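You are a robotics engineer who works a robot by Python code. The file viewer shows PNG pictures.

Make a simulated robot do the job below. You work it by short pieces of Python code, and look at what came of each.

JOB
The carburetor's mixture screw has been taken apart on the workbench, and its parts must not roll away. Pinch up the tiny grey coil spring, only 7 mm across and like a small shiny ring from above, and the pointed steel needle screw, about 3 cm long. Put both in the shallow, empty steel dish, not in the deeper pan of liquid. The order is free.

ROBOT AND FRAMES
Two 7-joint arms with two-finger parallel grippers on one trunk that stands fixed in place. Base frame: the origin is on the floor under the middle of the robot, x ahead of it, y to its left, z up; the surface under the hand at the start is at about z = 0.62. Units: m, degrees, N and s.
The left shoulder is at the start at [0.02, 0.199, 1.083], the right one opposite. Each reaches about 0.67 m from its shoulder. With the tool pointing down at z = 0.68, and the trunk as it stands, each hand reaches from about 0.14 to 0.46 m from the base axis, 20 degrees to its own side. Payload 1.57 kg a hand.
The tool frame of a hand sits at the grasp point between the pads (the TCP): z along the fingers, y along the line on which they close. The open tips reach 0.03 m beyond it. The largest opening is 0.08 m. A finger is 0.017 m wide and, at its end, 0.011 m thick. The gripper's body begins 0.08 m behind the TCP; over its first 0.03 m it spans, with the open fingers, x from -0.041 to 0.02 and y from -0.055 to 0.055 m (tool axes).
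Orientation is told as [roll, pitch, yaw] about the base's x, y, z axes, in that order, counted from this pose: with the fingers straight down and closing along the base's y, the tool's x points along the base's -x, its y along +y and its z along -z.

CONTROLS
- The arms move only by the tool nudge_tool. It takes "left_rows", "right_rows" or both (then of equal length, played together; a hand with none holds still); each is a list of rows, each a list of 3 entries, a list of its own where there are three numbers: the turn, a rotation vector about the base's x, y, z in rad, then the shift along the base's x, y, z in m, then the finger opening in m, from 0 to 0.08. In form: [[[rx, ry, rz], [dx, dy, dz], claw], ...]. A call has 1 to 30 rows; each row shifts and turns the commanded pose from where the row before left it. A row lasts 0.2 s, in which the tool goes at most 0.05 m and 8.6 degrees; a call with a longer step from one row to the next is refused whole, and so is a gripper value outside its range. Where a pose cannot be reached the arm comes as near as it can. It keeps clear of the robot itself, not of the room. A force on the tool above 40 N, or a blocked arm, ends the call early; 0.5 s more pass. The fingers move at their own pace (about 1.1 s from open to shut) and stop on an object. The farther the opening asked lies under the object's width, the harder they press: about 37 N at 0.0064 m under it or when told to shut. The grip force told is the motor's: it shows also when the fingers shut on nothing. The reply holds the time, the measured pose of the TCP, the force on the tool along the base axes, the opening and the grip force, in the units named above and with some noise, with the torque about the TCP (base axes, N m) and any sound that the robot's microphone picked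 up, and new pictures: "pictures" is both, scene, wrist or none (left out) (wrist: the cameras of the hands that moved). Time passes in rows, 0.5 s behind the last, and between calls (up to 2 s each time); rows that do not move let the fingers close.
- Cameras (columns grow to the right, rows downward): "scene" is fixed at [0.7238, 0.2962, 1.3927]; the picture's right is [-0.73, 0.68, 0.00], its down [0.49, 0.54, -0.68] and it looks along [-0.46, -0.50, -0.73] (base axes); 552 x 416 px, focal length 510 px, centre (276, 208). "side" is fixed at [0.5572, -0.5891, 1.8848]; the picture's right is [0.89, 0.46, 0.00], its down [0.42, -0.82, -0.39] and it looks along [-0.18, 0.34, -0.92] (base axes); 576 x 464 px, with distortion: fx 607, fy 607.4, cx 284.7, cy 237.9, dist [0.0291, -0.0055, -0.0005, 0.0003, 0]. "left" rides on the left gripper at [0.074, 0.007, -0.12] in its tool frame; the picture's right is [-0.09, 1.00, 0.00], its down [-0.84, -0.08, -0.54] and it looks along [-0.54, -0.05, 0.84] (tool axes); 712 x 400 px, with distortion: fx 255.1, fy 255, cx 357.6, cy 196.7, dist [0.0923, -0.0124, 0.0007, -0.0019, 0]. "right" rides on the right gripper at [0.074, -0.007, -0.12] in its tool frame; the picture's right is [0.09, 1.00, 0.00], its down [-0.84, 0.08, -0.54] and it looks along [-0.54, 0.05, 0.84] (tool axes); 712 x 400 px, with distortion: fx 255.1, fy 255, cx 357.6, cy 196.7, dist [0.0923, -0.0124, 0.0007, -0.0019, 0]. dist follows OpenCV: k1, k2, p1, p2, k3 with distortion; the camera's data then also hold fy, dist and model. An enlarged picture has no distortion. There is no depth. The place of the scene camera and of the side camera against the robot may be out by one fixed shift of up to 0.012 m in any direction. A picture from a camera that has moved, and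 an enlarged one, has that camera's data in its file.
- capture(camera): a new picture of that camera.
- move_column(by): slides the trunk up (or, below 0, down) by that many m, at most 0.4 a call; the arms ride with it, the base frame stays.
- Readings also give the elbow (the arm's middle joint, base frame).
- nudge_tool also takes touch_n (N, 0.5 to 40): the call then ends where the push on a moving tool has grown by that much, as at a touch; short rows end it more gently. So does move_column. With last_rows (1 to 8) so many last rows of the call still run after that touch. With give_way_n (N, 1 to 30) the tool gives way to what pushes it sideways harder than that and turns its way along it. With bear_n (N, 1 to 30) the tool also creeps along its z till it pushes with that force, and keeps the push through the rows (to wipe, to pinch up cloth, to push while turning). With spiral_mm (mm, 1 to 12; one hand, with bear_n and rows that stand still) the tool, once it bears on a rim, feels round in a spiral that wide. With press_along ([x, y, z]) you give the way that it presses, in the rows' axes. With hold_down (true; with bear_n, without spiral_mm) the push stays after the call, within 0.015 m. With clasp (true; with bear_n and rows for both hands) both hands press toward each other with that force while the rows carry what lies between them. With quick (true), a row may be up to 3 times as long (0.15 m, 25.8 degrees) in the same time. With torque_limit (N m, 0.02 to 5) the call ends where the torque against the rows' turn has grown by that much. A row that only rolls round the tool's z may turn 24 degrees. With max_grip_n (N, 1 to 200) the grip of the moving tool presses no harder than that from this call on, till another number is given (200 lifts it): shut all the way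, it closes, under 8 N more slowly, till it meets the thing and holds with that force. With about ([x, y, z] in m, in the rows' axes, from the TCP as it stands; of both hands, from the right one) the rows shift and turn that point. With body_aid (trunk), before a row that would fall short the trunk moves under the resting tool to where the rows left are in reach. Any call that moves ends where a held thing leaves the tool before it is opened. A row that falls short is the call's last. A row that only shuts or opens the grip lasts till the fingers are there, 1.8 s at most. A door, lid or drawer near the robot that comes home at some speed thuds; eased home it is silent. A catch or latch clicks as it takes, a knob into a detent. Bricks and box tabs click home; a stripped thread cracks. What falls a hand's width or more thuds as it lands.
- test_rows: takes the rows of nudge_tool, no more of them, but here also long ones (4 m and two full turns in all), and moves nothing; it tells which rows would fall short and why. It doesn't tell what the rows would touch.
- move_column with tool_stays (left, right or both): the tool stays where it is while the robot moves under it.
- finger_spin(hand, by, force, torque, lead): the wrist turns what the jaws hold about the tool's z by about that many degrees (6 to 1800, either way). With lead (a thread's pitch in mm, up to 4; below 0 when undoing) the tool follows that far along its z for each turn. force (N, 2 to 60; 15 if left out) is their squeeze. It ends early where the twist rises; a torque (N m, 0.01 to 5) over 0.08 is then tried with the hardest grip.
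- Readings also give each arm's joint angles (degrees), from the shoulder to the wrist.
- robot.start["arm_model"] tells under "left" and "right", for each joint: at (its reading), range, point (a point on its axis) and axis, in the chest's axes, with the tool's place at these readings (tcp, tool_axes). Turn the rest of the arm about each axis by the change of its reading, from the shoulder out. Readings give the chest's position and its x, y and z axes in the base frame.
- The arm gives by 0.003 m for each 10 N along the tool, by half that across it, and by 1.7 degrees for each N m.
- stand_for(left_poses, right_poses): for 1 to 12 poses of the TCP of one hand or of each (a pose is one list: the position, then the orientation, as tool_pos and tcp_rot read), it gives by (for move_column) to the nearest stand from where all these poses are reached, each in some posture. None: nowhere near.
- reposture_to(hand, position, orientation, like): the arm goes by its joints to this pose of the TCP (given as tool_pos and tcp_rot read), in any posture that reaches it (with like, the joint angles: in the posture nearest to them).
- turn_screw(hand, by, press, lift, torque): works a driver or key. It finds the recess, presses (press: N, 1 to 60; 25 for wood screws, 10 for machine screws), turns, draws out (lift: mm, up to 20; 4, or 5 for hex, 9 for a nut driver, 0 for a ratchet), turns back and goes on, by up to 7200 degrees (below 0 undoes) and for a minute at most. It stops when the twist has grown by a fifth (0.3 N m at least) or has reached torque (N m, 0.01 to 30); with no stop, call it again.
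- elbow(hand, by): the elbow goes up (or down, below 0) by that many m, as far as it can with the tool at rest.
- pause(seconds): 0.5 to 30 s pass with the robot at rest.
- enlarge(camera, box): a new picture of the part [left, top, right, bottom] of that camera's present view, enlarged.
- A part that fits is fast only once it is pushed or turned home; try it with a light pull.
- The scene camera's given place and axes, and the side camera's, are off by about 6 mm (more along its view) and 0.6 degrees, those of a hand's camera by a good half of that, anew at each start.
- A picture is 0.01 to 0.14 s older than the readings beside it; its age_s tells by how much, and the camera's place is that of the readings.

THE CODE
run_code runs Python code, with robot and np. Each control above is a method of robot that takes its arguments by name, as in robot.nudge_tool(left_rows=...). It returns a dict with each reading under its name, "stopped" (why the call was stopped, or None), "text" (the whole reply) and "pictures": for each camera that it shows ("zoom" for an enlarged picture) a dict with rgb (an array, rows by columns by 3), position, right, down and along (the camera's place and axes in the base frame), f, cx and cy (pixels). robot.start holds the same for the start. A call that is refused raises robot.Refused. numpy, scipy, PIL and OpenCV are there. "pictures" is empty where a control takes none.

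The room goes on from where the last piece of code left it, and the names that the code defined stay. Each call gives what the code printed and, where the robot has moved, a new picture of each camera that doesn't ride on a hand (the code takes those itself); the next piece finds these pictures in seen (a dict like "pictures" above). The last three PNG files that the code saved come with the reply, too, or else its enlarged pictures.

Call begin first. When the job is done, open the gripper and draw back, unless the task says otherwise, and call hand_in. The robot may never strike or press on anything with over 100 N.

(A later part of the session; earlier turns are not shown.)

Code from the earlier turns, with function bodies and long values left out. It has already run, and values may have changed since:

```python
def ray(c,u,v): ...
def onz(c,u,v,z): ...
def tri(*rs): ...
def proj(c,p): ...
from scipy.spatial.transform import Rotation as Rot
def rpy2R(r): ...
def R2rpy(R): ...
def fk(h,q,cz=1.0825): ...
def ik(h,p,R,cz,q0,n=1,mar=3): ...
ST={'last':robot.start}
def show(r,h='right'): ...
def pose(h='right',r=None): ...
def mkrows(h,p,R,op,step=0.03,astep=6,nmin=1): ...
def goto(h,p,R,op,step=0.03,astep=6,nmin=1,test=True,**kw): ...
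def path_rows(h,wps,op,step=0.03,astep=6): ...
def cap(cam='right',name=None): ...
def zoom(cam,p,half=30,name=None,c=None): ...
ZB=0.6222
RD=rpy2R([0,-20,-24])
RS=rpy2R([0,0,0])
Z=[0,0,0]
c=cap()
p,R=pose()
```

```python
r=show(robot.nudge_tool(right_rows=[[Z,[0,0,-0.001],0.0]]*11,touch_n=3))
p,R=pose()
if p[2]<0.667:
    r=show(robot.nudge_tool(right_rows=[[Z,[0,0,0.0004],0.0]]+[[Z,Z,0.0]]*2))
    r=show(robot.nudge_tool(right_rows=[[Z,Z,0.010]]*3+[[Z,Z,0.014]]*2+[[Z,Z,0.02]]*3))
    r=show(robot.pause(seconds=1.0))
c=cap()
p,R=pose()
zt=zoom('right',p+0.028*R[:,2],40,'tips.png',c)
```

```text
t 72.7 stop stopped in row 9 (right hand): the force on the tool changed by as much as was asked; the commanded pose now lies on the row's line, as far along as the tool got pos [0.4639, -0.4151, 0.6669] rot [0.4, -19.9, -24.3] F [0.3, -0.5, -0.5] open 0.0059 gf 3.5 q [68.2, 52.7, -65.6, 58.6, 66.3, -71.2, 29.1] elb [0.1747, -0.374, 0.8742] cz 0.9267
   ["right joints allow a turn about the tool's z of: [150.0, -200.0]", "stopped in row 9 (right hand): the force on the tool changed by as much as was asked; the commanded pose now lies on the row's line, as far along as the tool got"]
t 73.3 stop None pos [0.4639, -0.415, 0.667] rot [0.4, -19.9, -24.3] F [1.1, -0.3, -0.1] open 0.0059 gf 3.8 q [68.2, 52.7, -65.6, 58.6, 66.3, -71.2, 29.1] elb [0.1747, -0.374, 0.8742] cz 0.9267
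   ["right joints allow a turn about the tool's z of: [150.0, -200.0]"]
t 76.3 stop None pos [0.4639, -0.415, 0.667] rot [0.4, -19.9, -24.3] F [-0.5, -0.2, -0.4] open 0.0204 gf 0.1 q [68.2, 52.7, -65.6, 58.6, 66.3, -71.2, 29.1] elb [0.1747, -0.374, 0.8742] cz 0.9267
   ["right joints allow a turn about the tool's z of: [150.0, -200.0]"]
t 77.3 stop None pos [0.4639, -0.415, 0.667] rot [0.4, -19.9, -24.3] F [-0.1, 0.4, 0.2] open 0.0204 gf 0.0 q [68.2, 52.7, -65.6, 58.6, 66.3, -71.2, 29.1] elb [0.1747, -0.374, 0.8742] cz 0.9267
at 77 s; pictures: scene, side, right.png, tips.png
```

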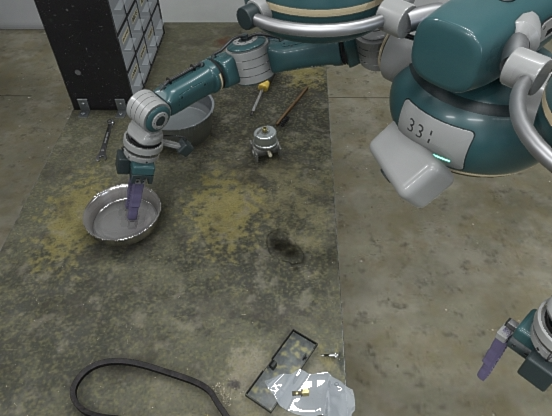

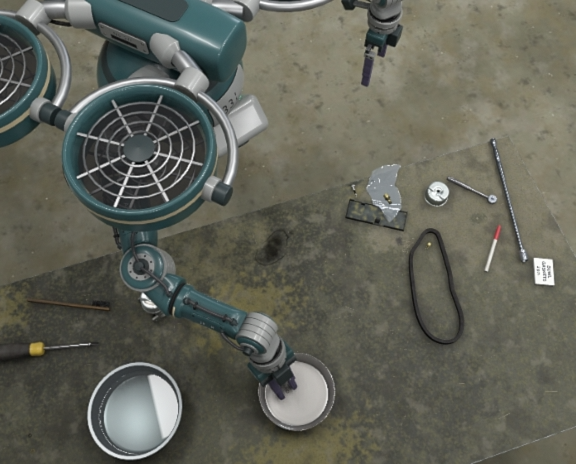

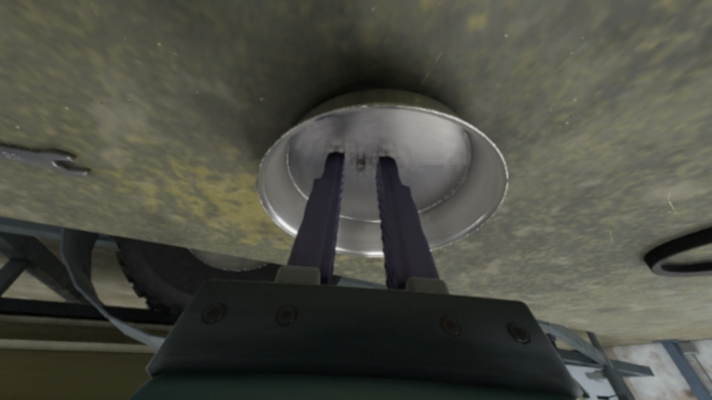

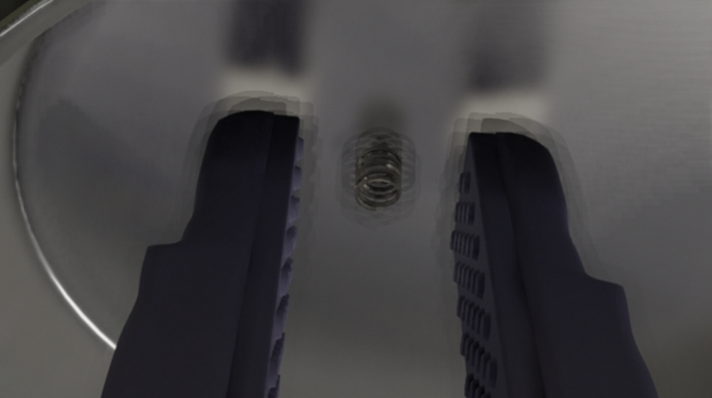

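```python
p,R=pose()
r=goto('right',[p[0],p[1],0.73],RD,0.02,step=0.008,test=False)
def Rlean(yaw,lean):
    Ry=rpy2R([0,0,yaw]);d=Ry[:,1];ax=np.cross([0,0,-1],d)
    return Rot.from_rotvec(ax*np.radians(lean)).as_matrix()@Ry
RN=Rlean(-46,6)
print(RN,R2rpy(RN))
tipN=np.array([0.398,0.067,0.69])
rows=path_rows('right',[([0.39,-0.15,0.73],rpy2R([0,-5,-35])),(tipN-0.03*RN[:,2],RN)],0.02,step=0.025,astep=4)
print(len(rows),robot.test_rows(right_rows=rows)['text'])
for lean in (0,2,3,4,6):
    Rx=Rlean(-46,lean)
    rows2=path_rows('right',[([0.39,-0.15,0.73],rpy2R([0,-5,-35])),(tipN-0.03*RN[:,2],RN),(np.array([0.398,0.067,0.623])-0.03*Rx[:,2],Rx)],0.02,step=0.04,astep=6)
    print(lean,robot.test_rows(right_rows=rows2)['text'])
zq=zoom('side',[0.49,-0.41,0.63],45,'zq.png')
```

```text
t 79.3 stop None pos [0.463, -0.4162, 0.7284] rot [-0.1, -19.7, -23.6] F [0.6, 0.3, 0.1] open 0.0204 gf 0.1 q [76.1, 53.8, -63.5, 61.0, 66.1, -81.6, 27.7] elb [0.1767, -0.3779, 0.9002] cz 0.9267
   ["right joints allow a turn about the tool's z of: [150.0, -200.0]"]
[[-0.6947  0.7154  0.0752]
 [ 0.7193  0.6909  0.0726]
 [-0.      0.1045 -0.9945]] [  6.   0. -46.]
21 every row is in reach
0 right hand would fall short: row 15 (row 15: joint 2 at its end (1 is at the shoulder); short by 0.01 m and 1.0 degrees; no clear posture reaches the last pose from here; it does with the tool turned by [10.0, -11.0, 0.0] degrees about the base axes; with body_aid the robot looks for a place from which the rows are in reach)
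2 every row is in reach
3 every row is in reach
4 every row is in reach
6 every row is in reach
at 79 s; pictures: scene, side, zq.png
```

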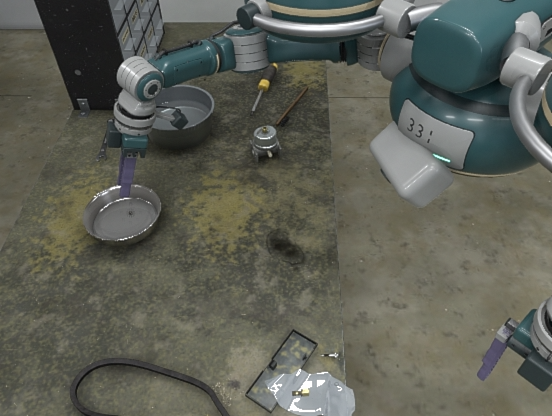

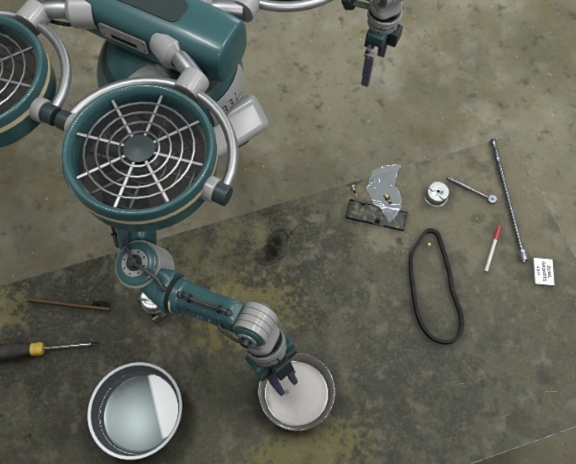

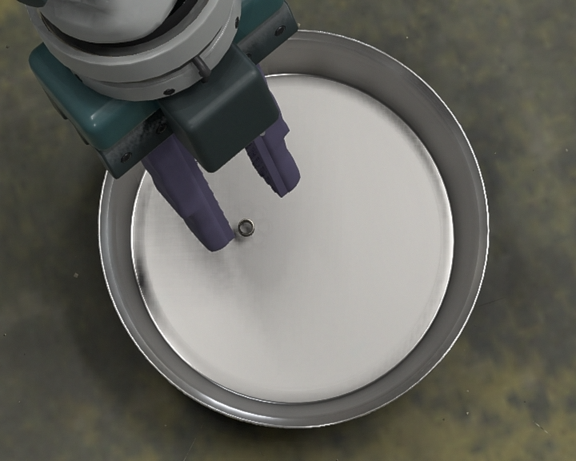

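```python
r=show(robot.nudge_tool(right_rows=rows))
r=show(robot.pause(seconds=0.6))
c=cap()
NP=np.array([0.403,0.062,0.625])
zn1=zoom('right',NP,40,'z.png',c)
```

```text
t 83.9 stop None pos [0.3961, 0.0658, 0.7202] rot [5.7, -0.3, -46.2] F [0.2, -0.2, -0.5] open 0.0204 gf 0.2 q [81.9, -12.4, -72.9, 49.8, 69.8, -93.5, 105.4] elb [0.2486, -0.1195, 0.9049] cz 0.9271
   ["right joints allow a turn about the tool's z of: [70.0, -280.0]"]
t 84.5 stop None pos [0.3961, 0.0657, 0.7199] rot [5.8, -0.2, -46.2] F [-0.1, 0.2, 0.4] open 0.0204 gf 0.1 q [81.7, -12.2, -72.9, 50.2, 69.8, -93.4, 105.6] elb [0.2477, -0.1238, 0.9042] cz 0.9271
at 85 s; pictures: scene, side, right.png, z.png
```

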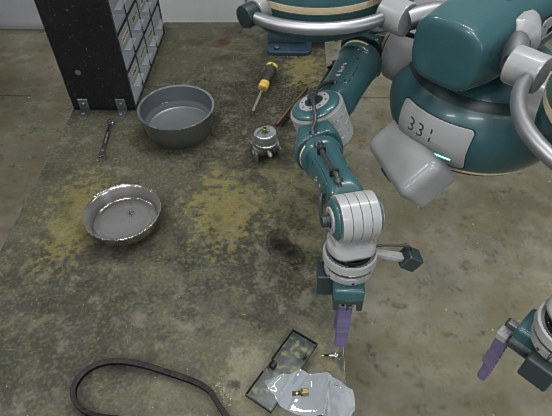

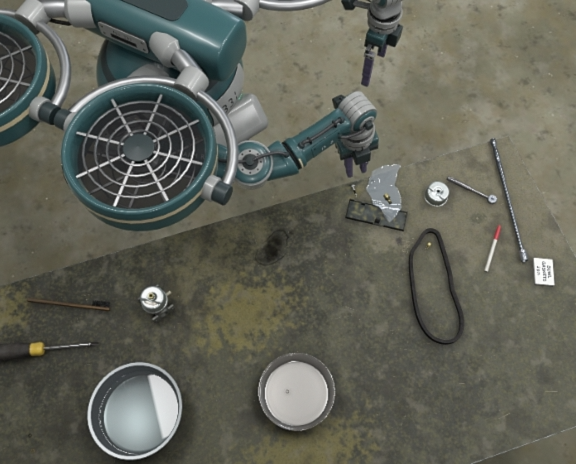

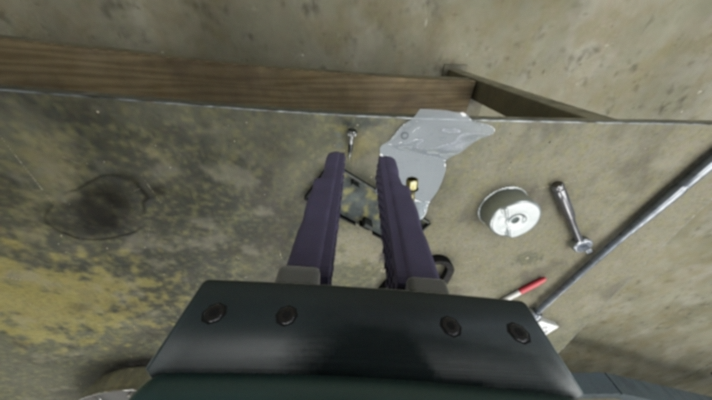

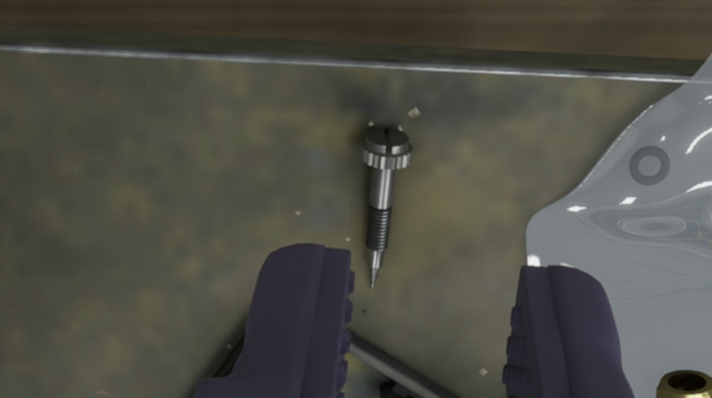

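```python
p,R=pose()
def corr(P,R): return P-0.002*R[:,1]
H=corr(onz(zn1,387,152,ZB+0.0042),R);T=corr(onz(zn1,372.5,288,ZB+0.002),R)
print('head',H,'tip',T,'len',np.linalg.norm(T-H),'ang',np.degrees(np.arctan2(*(T-H)[[1,0]])))
print('head dia',np.linalg.norm(onz(zn1,362,152,ZB+.004)-onz(zn1,412,155,ZB+.004)),'shank',np.linalg.norm(onz(zn1,370,190,ZB+.004)-onz(zn1,391,192,ZB+.004)))
ax=(T-H)/np.linalg.norm(T-H);sd=np.cross([0,0,1],ax)
for nm,u,v in [('film1',526,225),('film2',575,190),('film3',620,130),('lid',360,343),('lid2',240,340),('edge',390,66)]:
    P=corr(onz(zn1,u,v,ZB+0.001),R);print(nm,(P-H)@ax,(P-H)@sd)
```

```text
head [0.3986 0.0706 0.6262] tip [0.4169 0.0512 0.624 ] len 0.02679484595976416 ang -46.7112417048773
head dia 0.008667390262355473 shank 0.003713053839915758
film1 0.013215995549255543 0.02695388474369911
film2 0.00600767196183102 0.03484141474201159
film3 -0.005453105103966773 0.040929266068458724
lid 0.03886722283763041 -0.001257317722803677
lid2 0.03941821437108687 -0.023790981669224935
edge -0.013438393004212104 -0.0005169601054278414
at 85 s; pictures: none, as the robot has not moved
```

```python
RN=Rlean(-46.7,3.5)
axh=np.array([ax[0],ax[1],0]);axh/=np.linalg.norm(axh)
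G=H+0.003*axh;G[2]=ZB+0.0018
def tcp_for(tip,R): return np.array(tip)-0.03*R[:,2]
r=goto('right',tcp_for(G+[0,0,0.016],RN),RN,0.018,step=0.007,astep=2)
r=show(robot.pause(seconds=1.5))
c=cap()
p,R=pose()
print('tip-G',p+0.03*R[:,2]-G)
zt=zoom('right',p+0.03*R[:,2],36,'tips.png',c)
zs=zoom('scene',G+[0,0,0.008],30,'zs.png')
```

```text
TEST every row is in reach
t 87.0 stop None pos [0.3981, 0.0677, 0.6712] rot [3.6, 0.3, -46.6] F [-0.6, -0.4, -0.8] open 0.0169 gf 0.1 q [77.1, -17.2, -75.0, 37.8, 67.3, -87.8, 99.6] elb [0.2368, -0.1024, 0.8808] cz 0.9271
   ["right joints allow a turn about the tool's z of: [70.0, -270.0]"]
t 88.5 stop None pos [0.3982, 0.0678, 0.6711] rot [3.6, 0.3, -46.6] F [-0.3, 0.5, 0.8] open 0.0169 gf 0.0 q [77.1, -17.2, -75.0, 37.7, 67.3, -87.8, 99.6] elb [0.2368, -0.1024, 0.8808] cz 0.9271
tip-G [-0.0012  0.0008  0.0172]
at 89 s; pictures: scene, side, right.png, tips.png, zs.png
```

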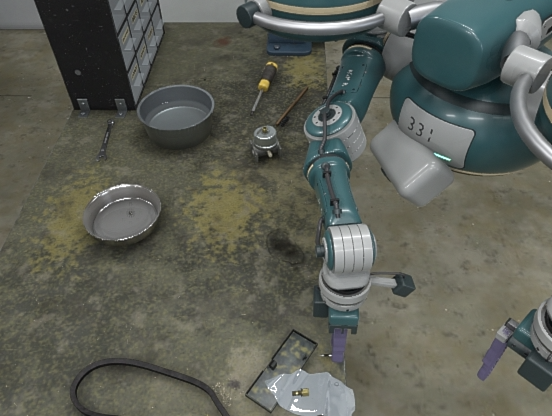

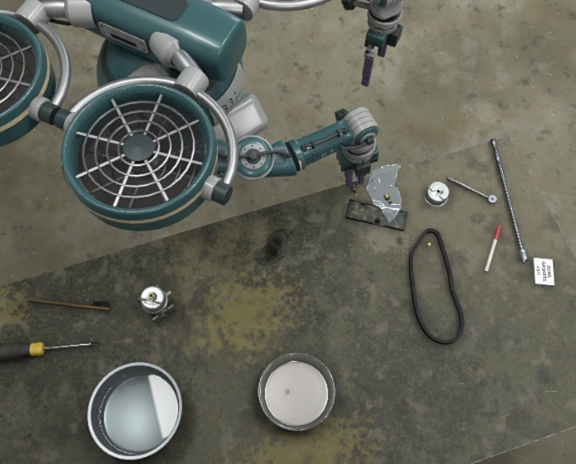

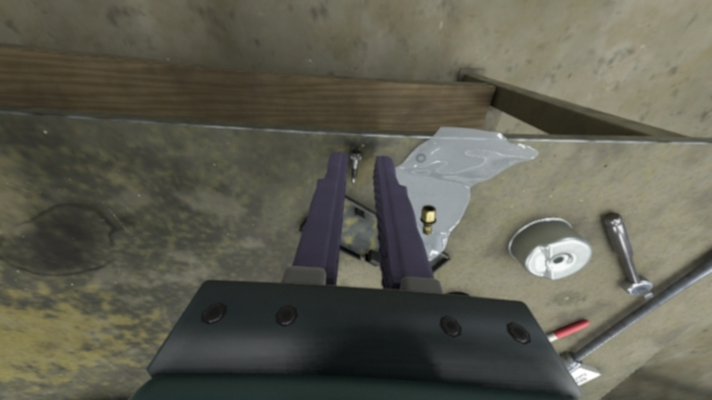

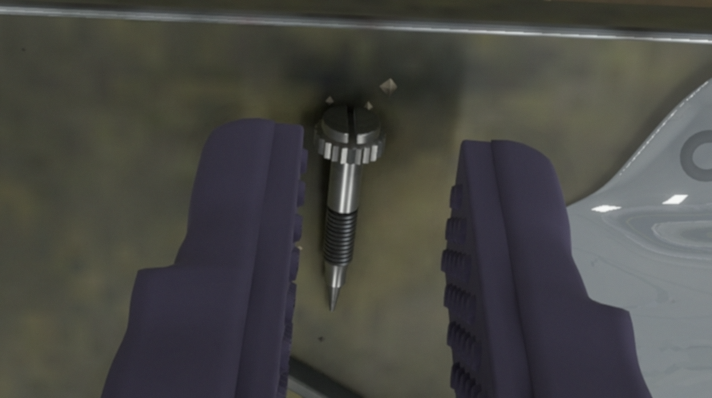

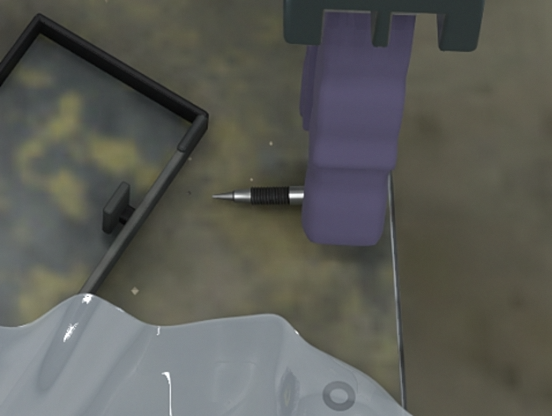

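```python
H2=corr(onz(zt,349.5,138,ZB+0.0043),R);T2=corr(onz(zt,333,310,ZB+0.002),R)
print(H2,T2,np.degrees(np.arctan2(*(T2-H2)[[1,0]])))
tipc=p+0.03*R[:,2]
# tips' near corners on the tip plane
def onplane(c,u,v,P,n):
    o,d=ray(c,u,v);return o+d*((P-o)@n)/(d@n)
a=onplane(zt,303,126,tipc,R[:,2]);b=onplane(zt,462,141,tipc,R[:,2])
print('tip mid in tool',R.T@((a+b)/2-tipc),np.linalg.norm(a-b))
print('head rel tip: along',(H2-tipc)@axh,'side',(H2-tipc)@sd)
```

```text
[0.3973 0.0688 0.6264] [0.4158 0.0496 0.6241] -46.090007490814074
tip mid in tool [0.0084 0.0025 0.    ] 0.018485552346534755
head rel tip: along -0.0012301119014420346 side -0.0018301240447897039
at 89 s; pictures: none, as the robot has not moved
```

```python
def corr(P,R,c=None):
    return P-0.0024*R[:,1]*(1 if c is None else np.linalg.norm(P-c['position'])/0.165)
H2=corr(onz(zt,349.5,138,ZB+0.0043),R,zt)
G=H2+0.0025*axh;G[2]=ZB+0.0018
print(G)
r=goto('right',tcp_for(G+[0,0,0.010],RN),RN,0.018,step=0.003,astep=2,test=False)
r=show(robot.pause(seconds=0.8))
c=cap()
p,R=pose()
e=p+0.03*R[:,2]-G;print('tip-G',e,e@axh,e@sd)
zt=zoom('right',p+0.03*R[:,2],36,'tips.png',c)
```

```text
[0.3985 0.0666 0.624 ]
t 89.8 stop None pos [0.3983, 0.0655, 0.6635] rot [3.6, -0.2, -46.6] F [-0.1, -1.1, 0.3] open 0.0179 gf 0.1 q [75.9, -16.3, -75.6, 39.3, 66.5, -87.2, 100.3] elb [0.2365, -0.1064, 0.8826] cz 0.9271
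   ["right joints allow a turn about the tool's z of: [70.0, -270.0]"]
t 90.6 stop None pos [0.3982, 0.0657, 0.6635] rot [3.6, -0.1, -46.6] F [-0.2, 0.1, -0.4] open 0.0179 gf 0.1 q [75.9, -16.3, -75.6, 39.3, 66.5, -87.2, 100.3] elb [0.2365, -0.1064, 0.8826] cz 0.9271
tip-G [0.0011 0.0004 0.0096] 0.0004666977595860348 0.0010412355185881632
at 91 s; pictures: scene, side, right.png, tips.png
```

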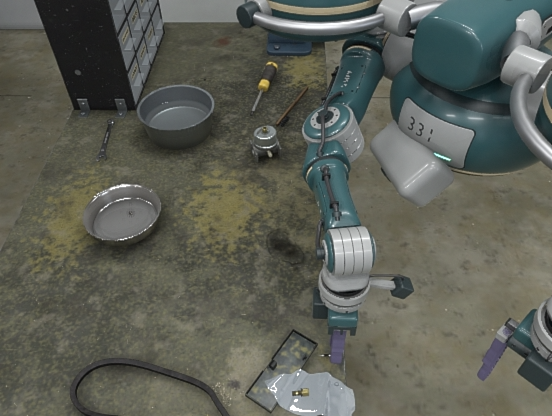

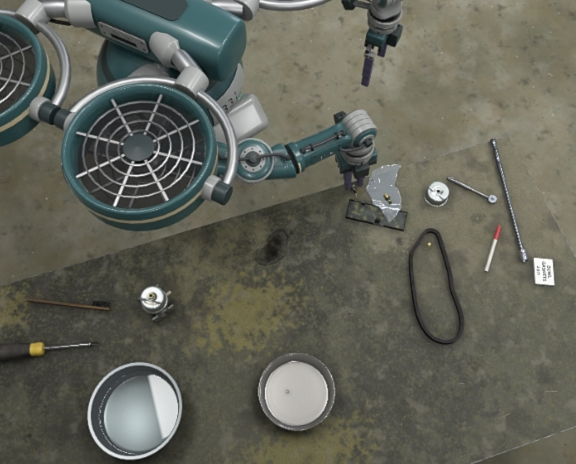

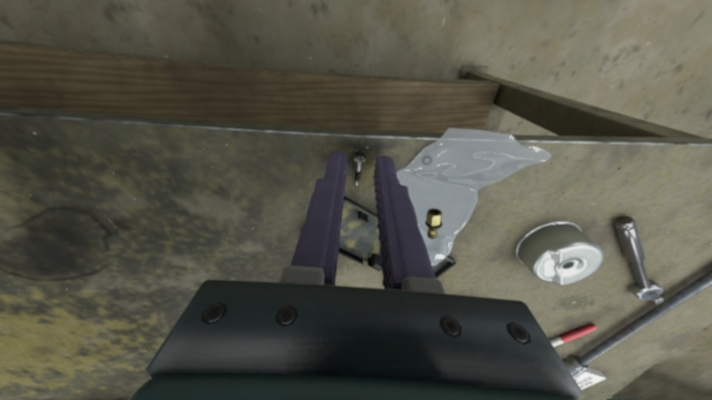

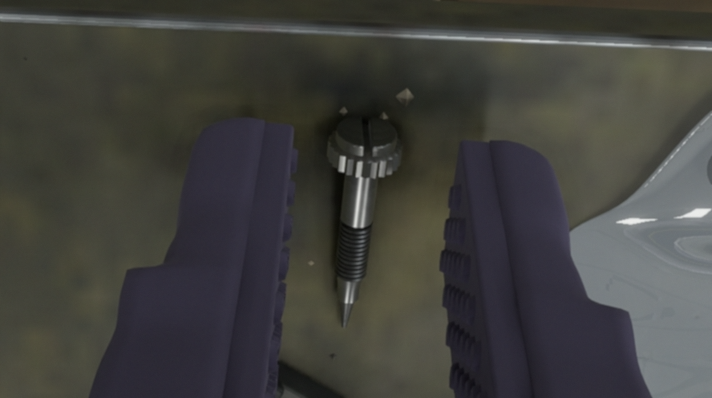

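```python
d=np.array([0,0,-0.0095])-0.0006*sd
r=show(robot.nudge_tool(right_rows=[[Z,(d/10).tolist(),0.018]]*10,touch_n=3))
r=show(robot.pause(seconds=0.8))
c=cap()
p,R=pose()
e=p+0.03*R[:,2]-G;print('tip-G',e,e@axh,e@sd)
zt=zoom('right',p+0.03*R[:,2],36,'tips.png',c)
zs=zoom('scene',G+[0,0,0.008],30,'zs.png')
```

```text
t 92.9 stop None pos [0.3977, 0.0641, 0.6556] rot [3.6, -0.1, -46.6] F [-0.4, -0.2, -0.5] open 0.0179 gf 0.0 q [74.9, -16.6, -75.9, 38.2, 65.9, -86.1, 99.7] elb [0.2349, -0.1067, 0.8803] cz 0.9271
   ["right joints allow a turn about the tool's z of: [70.0, -270.0]"]
t 93.7 stop None pos [0.3974, 0.0643, 0.6553] rot [3.6, -0.1, -46.6] F [-0.4, 0.1, -0.4] open 0.0179 gf 0.1 q [74.8, -16.6, -75.9, 38.3, 65.9, -86.0, 99.7] elb [0.2362, -0.106, 0.874] cz 0.9271
tip-G [ 0.0003 -0.001   0.0014] 0.0009372275480557649 -0.0004958288524633727
at 94 s; pictures: scene, side, right.png, tips.png, zs.png
```

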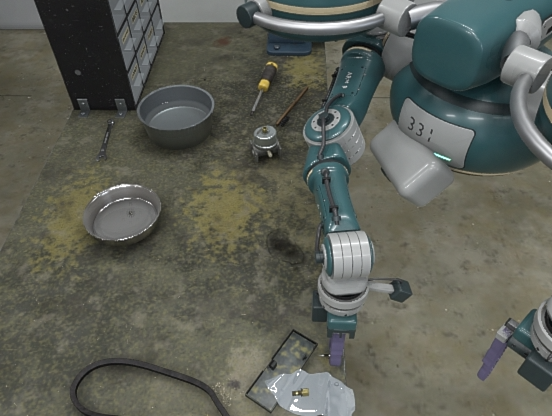

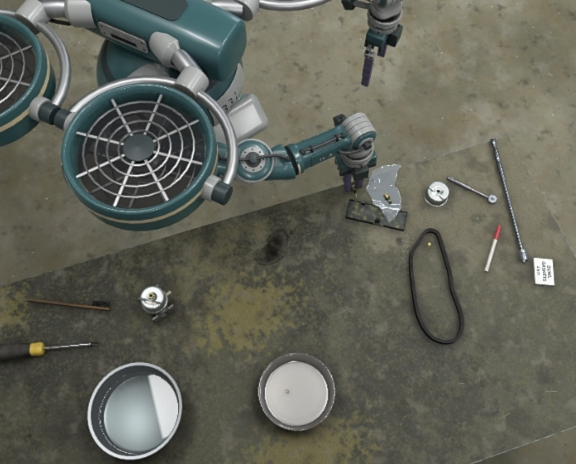

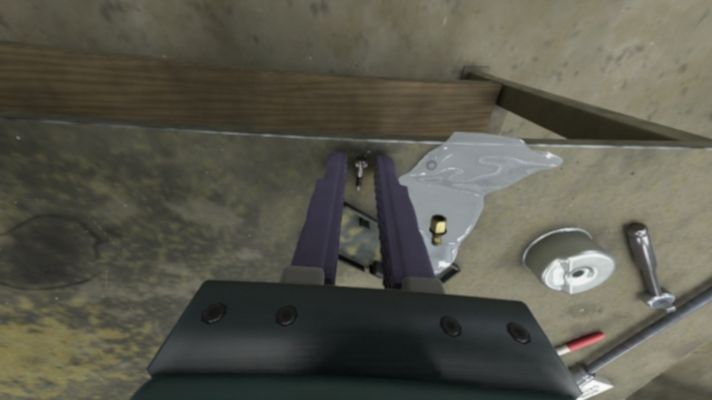

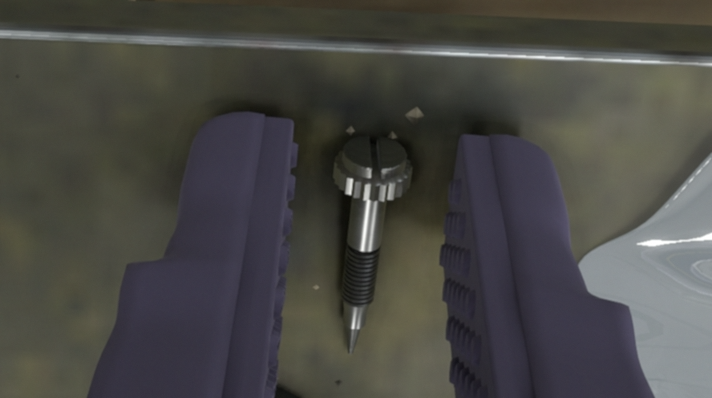

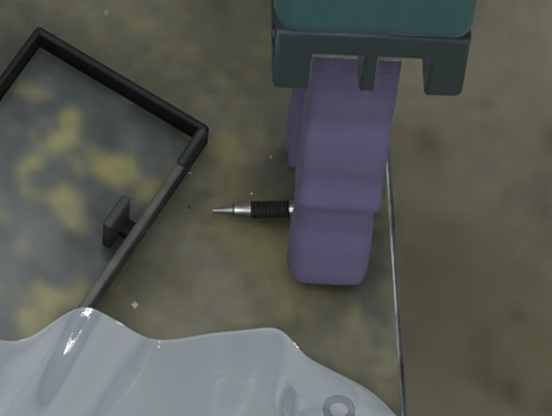

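```python
for i in range(6):
    r=robot.nudge_tool(right_rows=[[Z,[0,0,-0.0006],0.018]]+[[Z,Z,0.018]]*4)
    ST['last']=r;p,R=pose();e=p+0.03*R[:,2]-G
    print(r['right_tool_pos'],r['right_force'],'e',e[2].round(4),(e@axh).round(4),(e@sd).round(4))
    if r['right_force'][2]>1.3 or e[2]<-0.0002: break
c=cap()
zt=zoom('right',p+0.03*R[:,2],36,'tips.png',c)
```

```text
[0.3981, 0.0646, 0.6541] [0.3, 0.2, 0.7] e 0.0002 0.0012 0.0002
[0.3981, 0.0646, 0.6542] [0.6, 0.1, -0.3] e 0.0003 0.0012 0.0002
[0.3981, 0.0646, 0.6542] [-0.1, 1.3, -0.3] e 0.0003 0.0012 0.0002
[0.3975, 0.0651, 0.6541] [-1.4, 0.4, -0.2] e 0.0002 0.0004 0.0001
[0.3988, 0.0658, 0.6521] [0.0, -0.1, 0.2] e -0.0018 0.0008 0.0016
at 99 s; pictures: scene, side, right.png, tips.png
```

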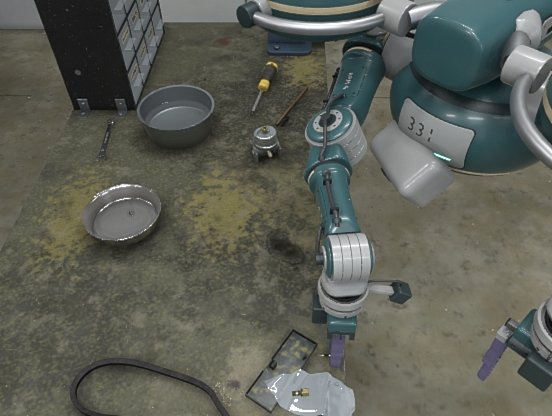

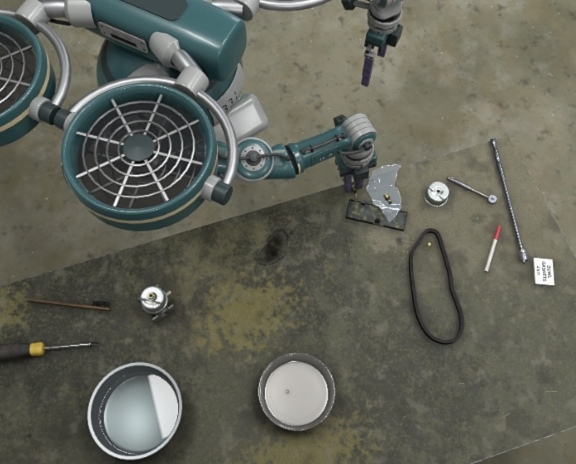

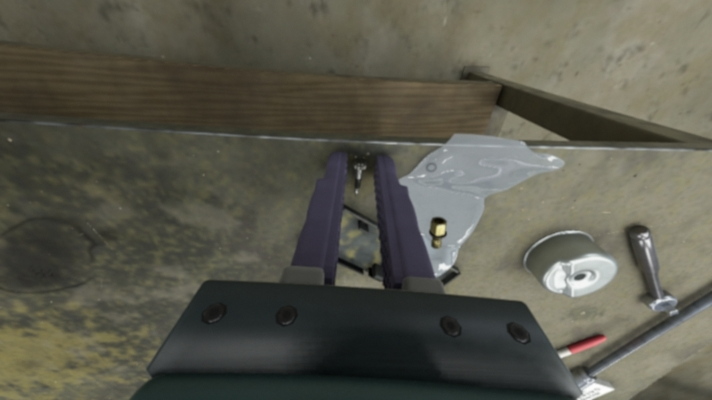

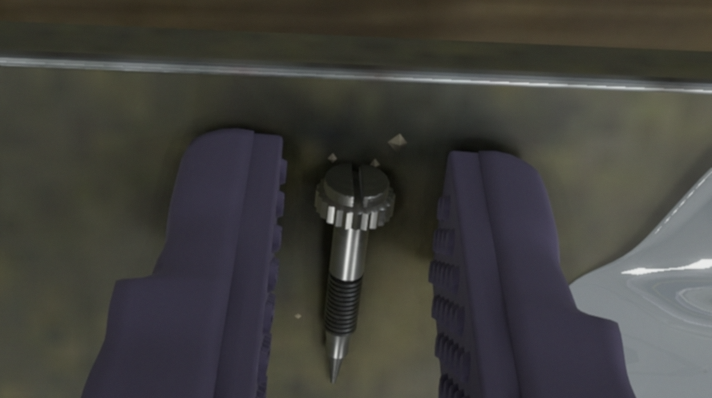

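```python
r=show(robot.nudge_tool(right_rows=[[Z,Z,0.0]]*6,max_grip_n=7))
r=show(robot.pause(seconds=1.0))
c=cap()
p,R=pose()
zt=zoom('right',p+0.03*R[:,2],36,'tips.png',c)
```

```text
t 101.6 stop None pos [0.3983, 0.0656, 0.6525] rot [3.3, -0.1, -46.6] F [-0.7, -0.6, 1.0] open 0.0083 gf 8.4 q [74.8, -17.8, -75.9, 35.8, 65.8, -85.7, 98.6] elb [0.2319, -0.1013, 0.8771] cz 0.9271
   ["right joints allow a turn about the tool's z of: [70.0, -270.0]"]
t 102.6 stop None pos [0.3983, 0.0656, 0.6525] rot [3.3, -0.1, -46.6] F [-0.5, 0.0, 0.1] open 0.0083 gf 8.9 q [74.8, -17.8, -75.9, 35.8, 65.8, -85.7, 98.6] elb [0.2319, -0.1013, 0.8771] cz 0.9271
at 103 s; pictures: scene, side, right.png, tips.png
```

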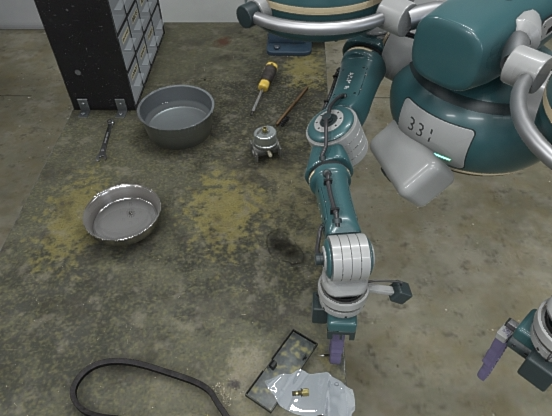

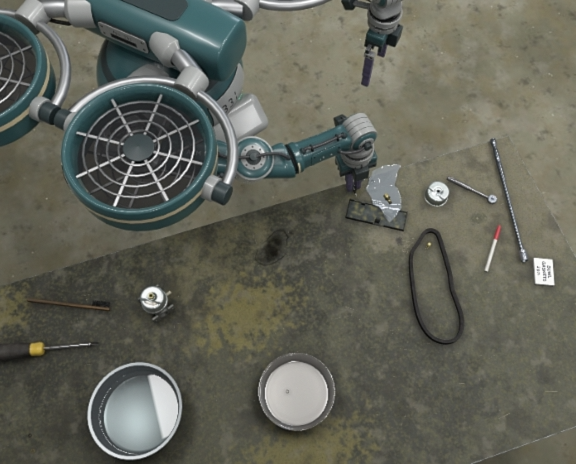

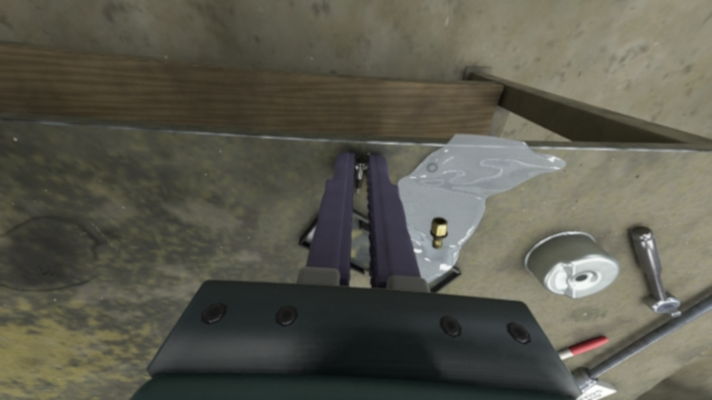

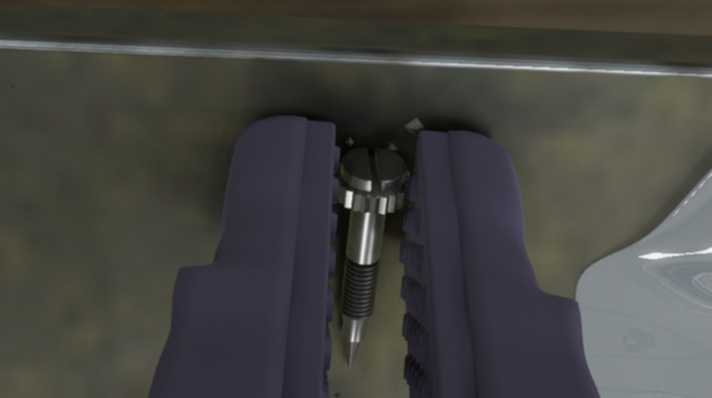

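```python
r=show(robot.nudge_tool(right_rows=[[Z,[0,0,0.0015],0.0]]*4+[[Z,[0,0,0.003],0.0]]*3))
r=show(robot.pause(seconds=1.0))
c=cap()
p,R=pose()
zt=zoom('right',p+0.03*R[:,2],36,'tips.png',c)
zs=zoom('scene',p+0.03*R[:,2],30,'zs.png')
```

```text
t 104.4 stop None pos [0.3973, 0.0646, 0.6669] rot [3.3, -0.2, -46.5] F [0.7, 0.4, -0.2] open 0.0083 gf 9.0 q [76.2, -16.6, -74.9, 38.9, 66.2, -88.1, 100.0] elb [0.2398, -0.1094, 0.8814] cz 0.9271
   ["right joints allow a turn about the tool's z of: [70.0, -270.0]"]
t 105.4 stop None pos [0.3972, 0.0647, 0.6668] rot [3.4, -0.1, -46.6] F [0.2, 0.3, 0.0] open 0.0083 gf 8.5 q [76.2, -16.6, -74.9, 38.8, 66.2, -88.0, 100.0] elb [0.2398, -0.1094, 0.8814] cz 0.9271
at 105 s; pictures: scene, side, right.png, tips.png, zs.png
```

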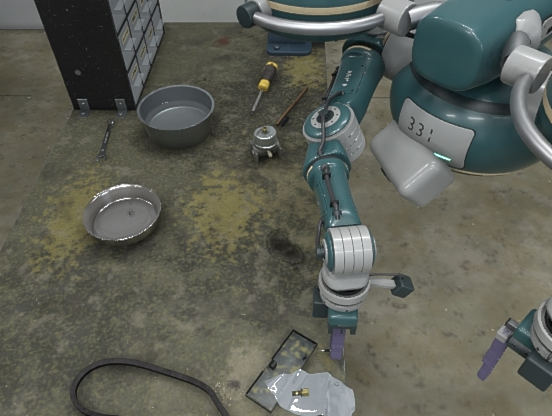

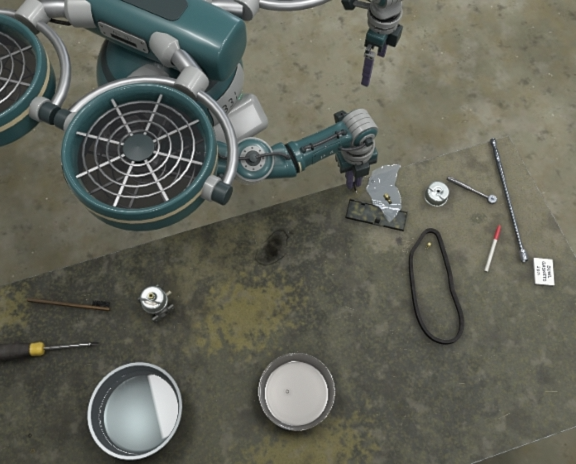

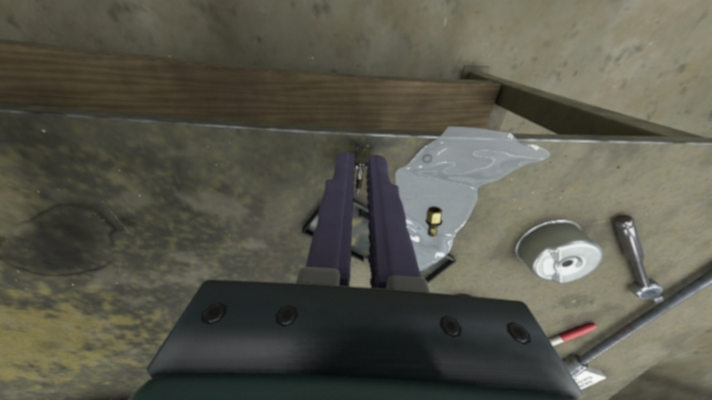

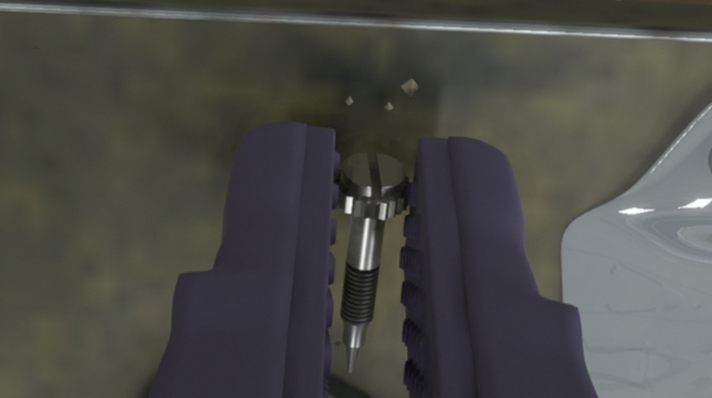

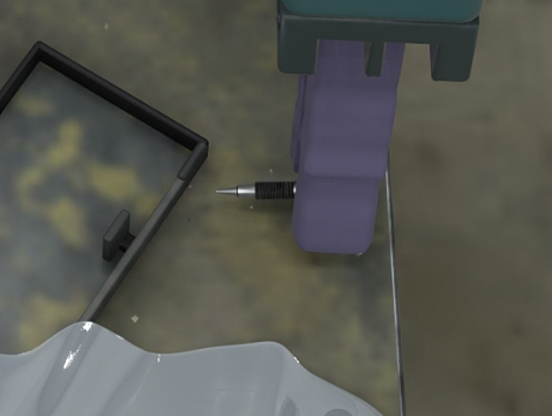

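```python
p,R=pose()
rows=path_rows('right',[([0.400,0.055,0.70],RN)],0.0,step=0.008)
r=show(robot.nudge_tool(right_rows=rows))
rows=path_rows('right',[([0.40,-0.15,0.72],rpy2R([0,-6,-35])),([0.476,-0.382,0.725],RD)],0.0,step=0.018,astep=3)
t=robot.test_rows(right_rows=rows)['text'];print(len(rows),t)
if 'every row' in t:
    r=show(robot.nudge_tool(right_rows=rows))
c=cap()
p,R=pose()
zt=zoom('right',p+0.03*R[:,2],50,'tips.png',c)
```

```text
t 107.0 stop None pos [0.3994, 0.0563, 0.7005] rot [3.3, -0.1, -46.4] F [-0.3, 0.2, 0.8] open 0.0083 gf 8.1 q [82.6, -13.2, -77.3, 43.9, 73.8, -91.4, 102.2] elb [0.246, -0.1196, 0.8985] cz 0.9216
   ["right joints allow a turn about the tool's z of: [70.0, -270.0]"]
26 every row is in reach
t 112.7 stop None pos [0.4784, -0.3832, 0.7242] rot [0.1, -20.0, -24.4] F [0.0, -0.4, -0.7] open 0.0083 gf 8.4 q [80.1, 50.3, -72.4, 61.7, 68.4, -79.2, 34.8] elb [0.1934, -0.3698, 0.9032] cz 0.926
   ["right joints allow a turn about the tool's z of: [140.0, -210.0]"]
at 113 s; pictures: scene, side, right.png, tips.png
```

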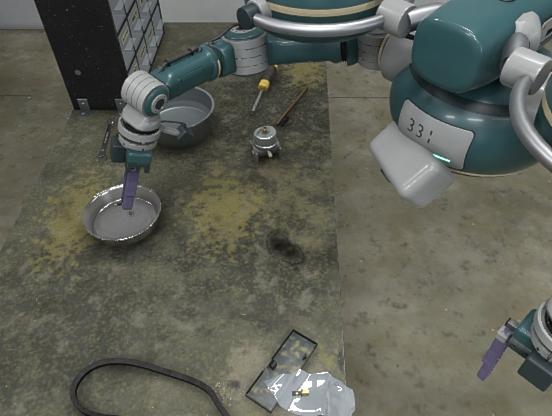

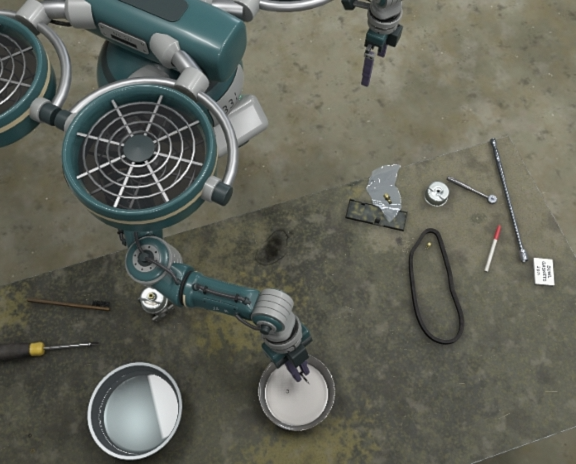

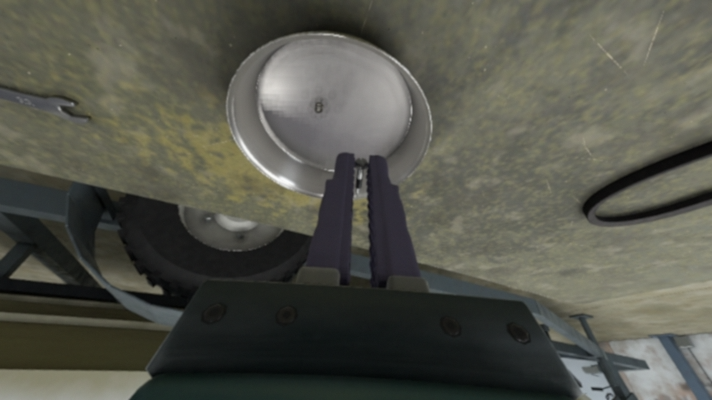

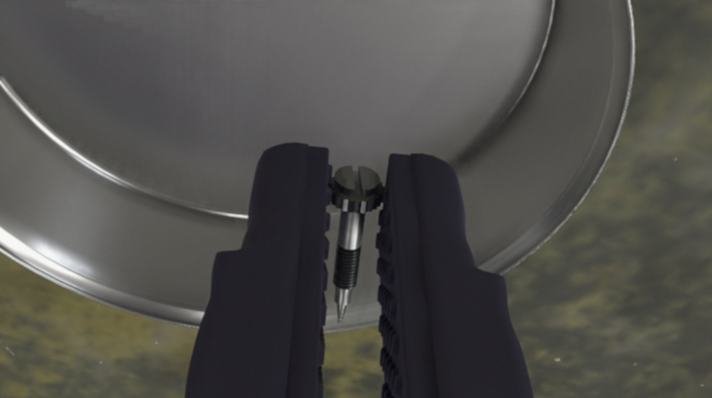

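```python
r=goto('right',[0.476,-0.384,0.673],RD,0.0,step=0.007,test=False)
r=show(robot.nudge_tool(right_rows=[[Z,[0,0,-0.001],0.0]]*12,touch_n=3))
r=show(robot.pause(seconds=0.6))
c=cap()
p,R=pose()
zt=zoom('right',p+0.03*R[:,2],50,'tips.png',c)
zs=zoom('scene',p+0.03*R[:,2],40,'zs.png')
```

```text
t 114.9 stop None pos [0.4749, -0.3843, 0.6737] rot [0.0, -20.1, -23.8] F [-0.5, 0.4, 0.3] open 0.0083 gf 8.4 q [73.0, 50.1, -72.7, 61.3, 67.1, -71.7, 35.6] elb [0.1854, -0.3639, 0.8835] cz 0.926
   ["right joints allow a turn about the tool's z of: [140.0, -210.0]"]
t 117.6 stop stopped in row 11 (right hand): the force on the tool changed by as much as was asked; the commanded pose now lies on the row's line, as far along as the tool got pos [0.4755, -0.3844, 0.6656] rot [-0.1, -20.0, -24.0] F [0.4, -0.3, 0.2] open 0.0083 gf 9.0 q [71.9, 49.6, -72.7, 60.4, 66.7, -70.5, 35.6] elb [0.1883, -0.3655, 0.8776] cz 0.926
   ["right joints allow a turn about the tool's z of: [140.0, -210.0]", "stopped in row 11 (right hand): the force on the tool changed by as much as was asked; the commanded pose now lies on the row's line, as far along as the tool got"]
t 118.2 stop None pos [0.4756, -0.3843, 0.6656] rot [-0.1, -20.0, -24.0] F [-0.7, -0.7, 1.4] open 0.0083 gf 8.2 q [71.9, 49.6, -72.7, 60.4, 66.7, -70.5, 35.6] elb [0.1883, -0.3655, 0.8776] cz 0.926
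at 118 s; pictures: scene, side, right.png, tips.png, zs.png
```

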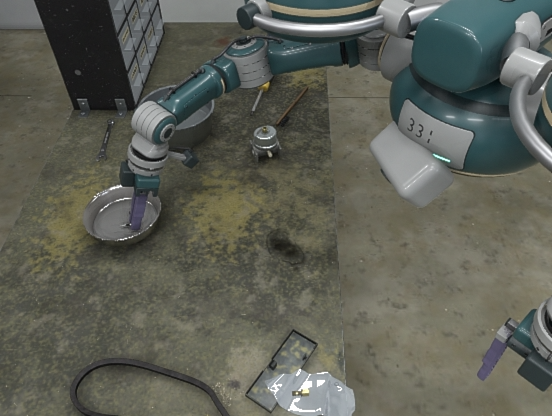

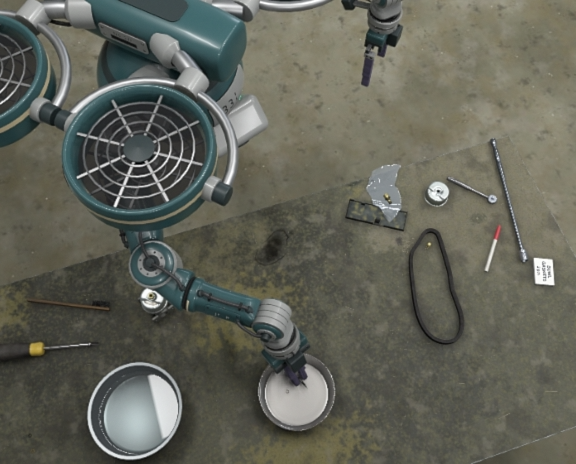

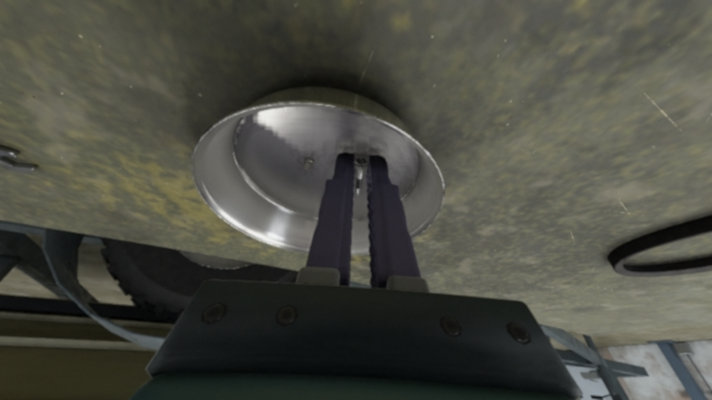

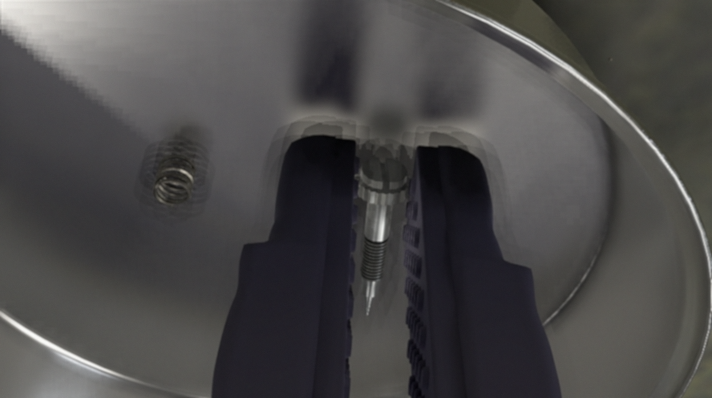

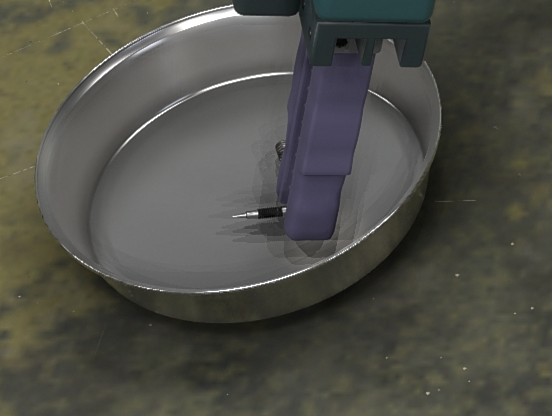

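```python
r=show(robot.nudge_tool(right_rows=[[Z,[0,0,0.0008],0.0]]+[[Z,Z,0.0]]*2))
r=show(robot.nudge_tool(right_rows=[[Z,Z,0.012]]*3+[[Z,Z,0.017]]*3))
r=show(robot.pause(seconds=1.5))
c=cap()
p,R=pose()
zt=zoom('right',p+0.03*R[:,2],50,'tips.png',c)
```

```text
t 118.9 stop None pos [0.4748, -0.3846, 0.6666] rot [-0.1, -20.0, -24.0] F [-0.1, -1.0, -0.4] open 0.0083 gf 8.6 q [71.9, 49.9, -72.6, 60.7, 66.8, -70.7, 35.6] elb [0.1839, -0.3649, 0.8782] cz 0.926
   ["right joints allow a turn about the tool's z of: [140.0, -210.0]"]
t 120.5 stop None pos [0.4748, -0.3846, 0.6666] rot [-0.1, -20.1, -24.0] F [-0.1, 0.1, 0.4] open 0.0172 gf 0.0 q [71.9, 49.9, -72.6, 60.7, 66.8, -70.7, 35.6] elb [0.1839, -0.3649, 0.8782] cz 0.926
   ["right joints allow a turn about the tool's z of: [140.0, -210.0]"]
t 122.0 stop None pos [0.4748, -0.3846, 0.6666] rot [-0.1, -20.1, -24.0] F [0.6, 1.3, 0.5] open 0.0172 gf 0.0 q [71.9, 49.9, -72.6, 60.7, 66.8, -70.7, 35.6] elb [0.1839, -0.3649, 0.8782] cz 0.926
at 122 s; pictures: scene, side, right.png, tips.png
```

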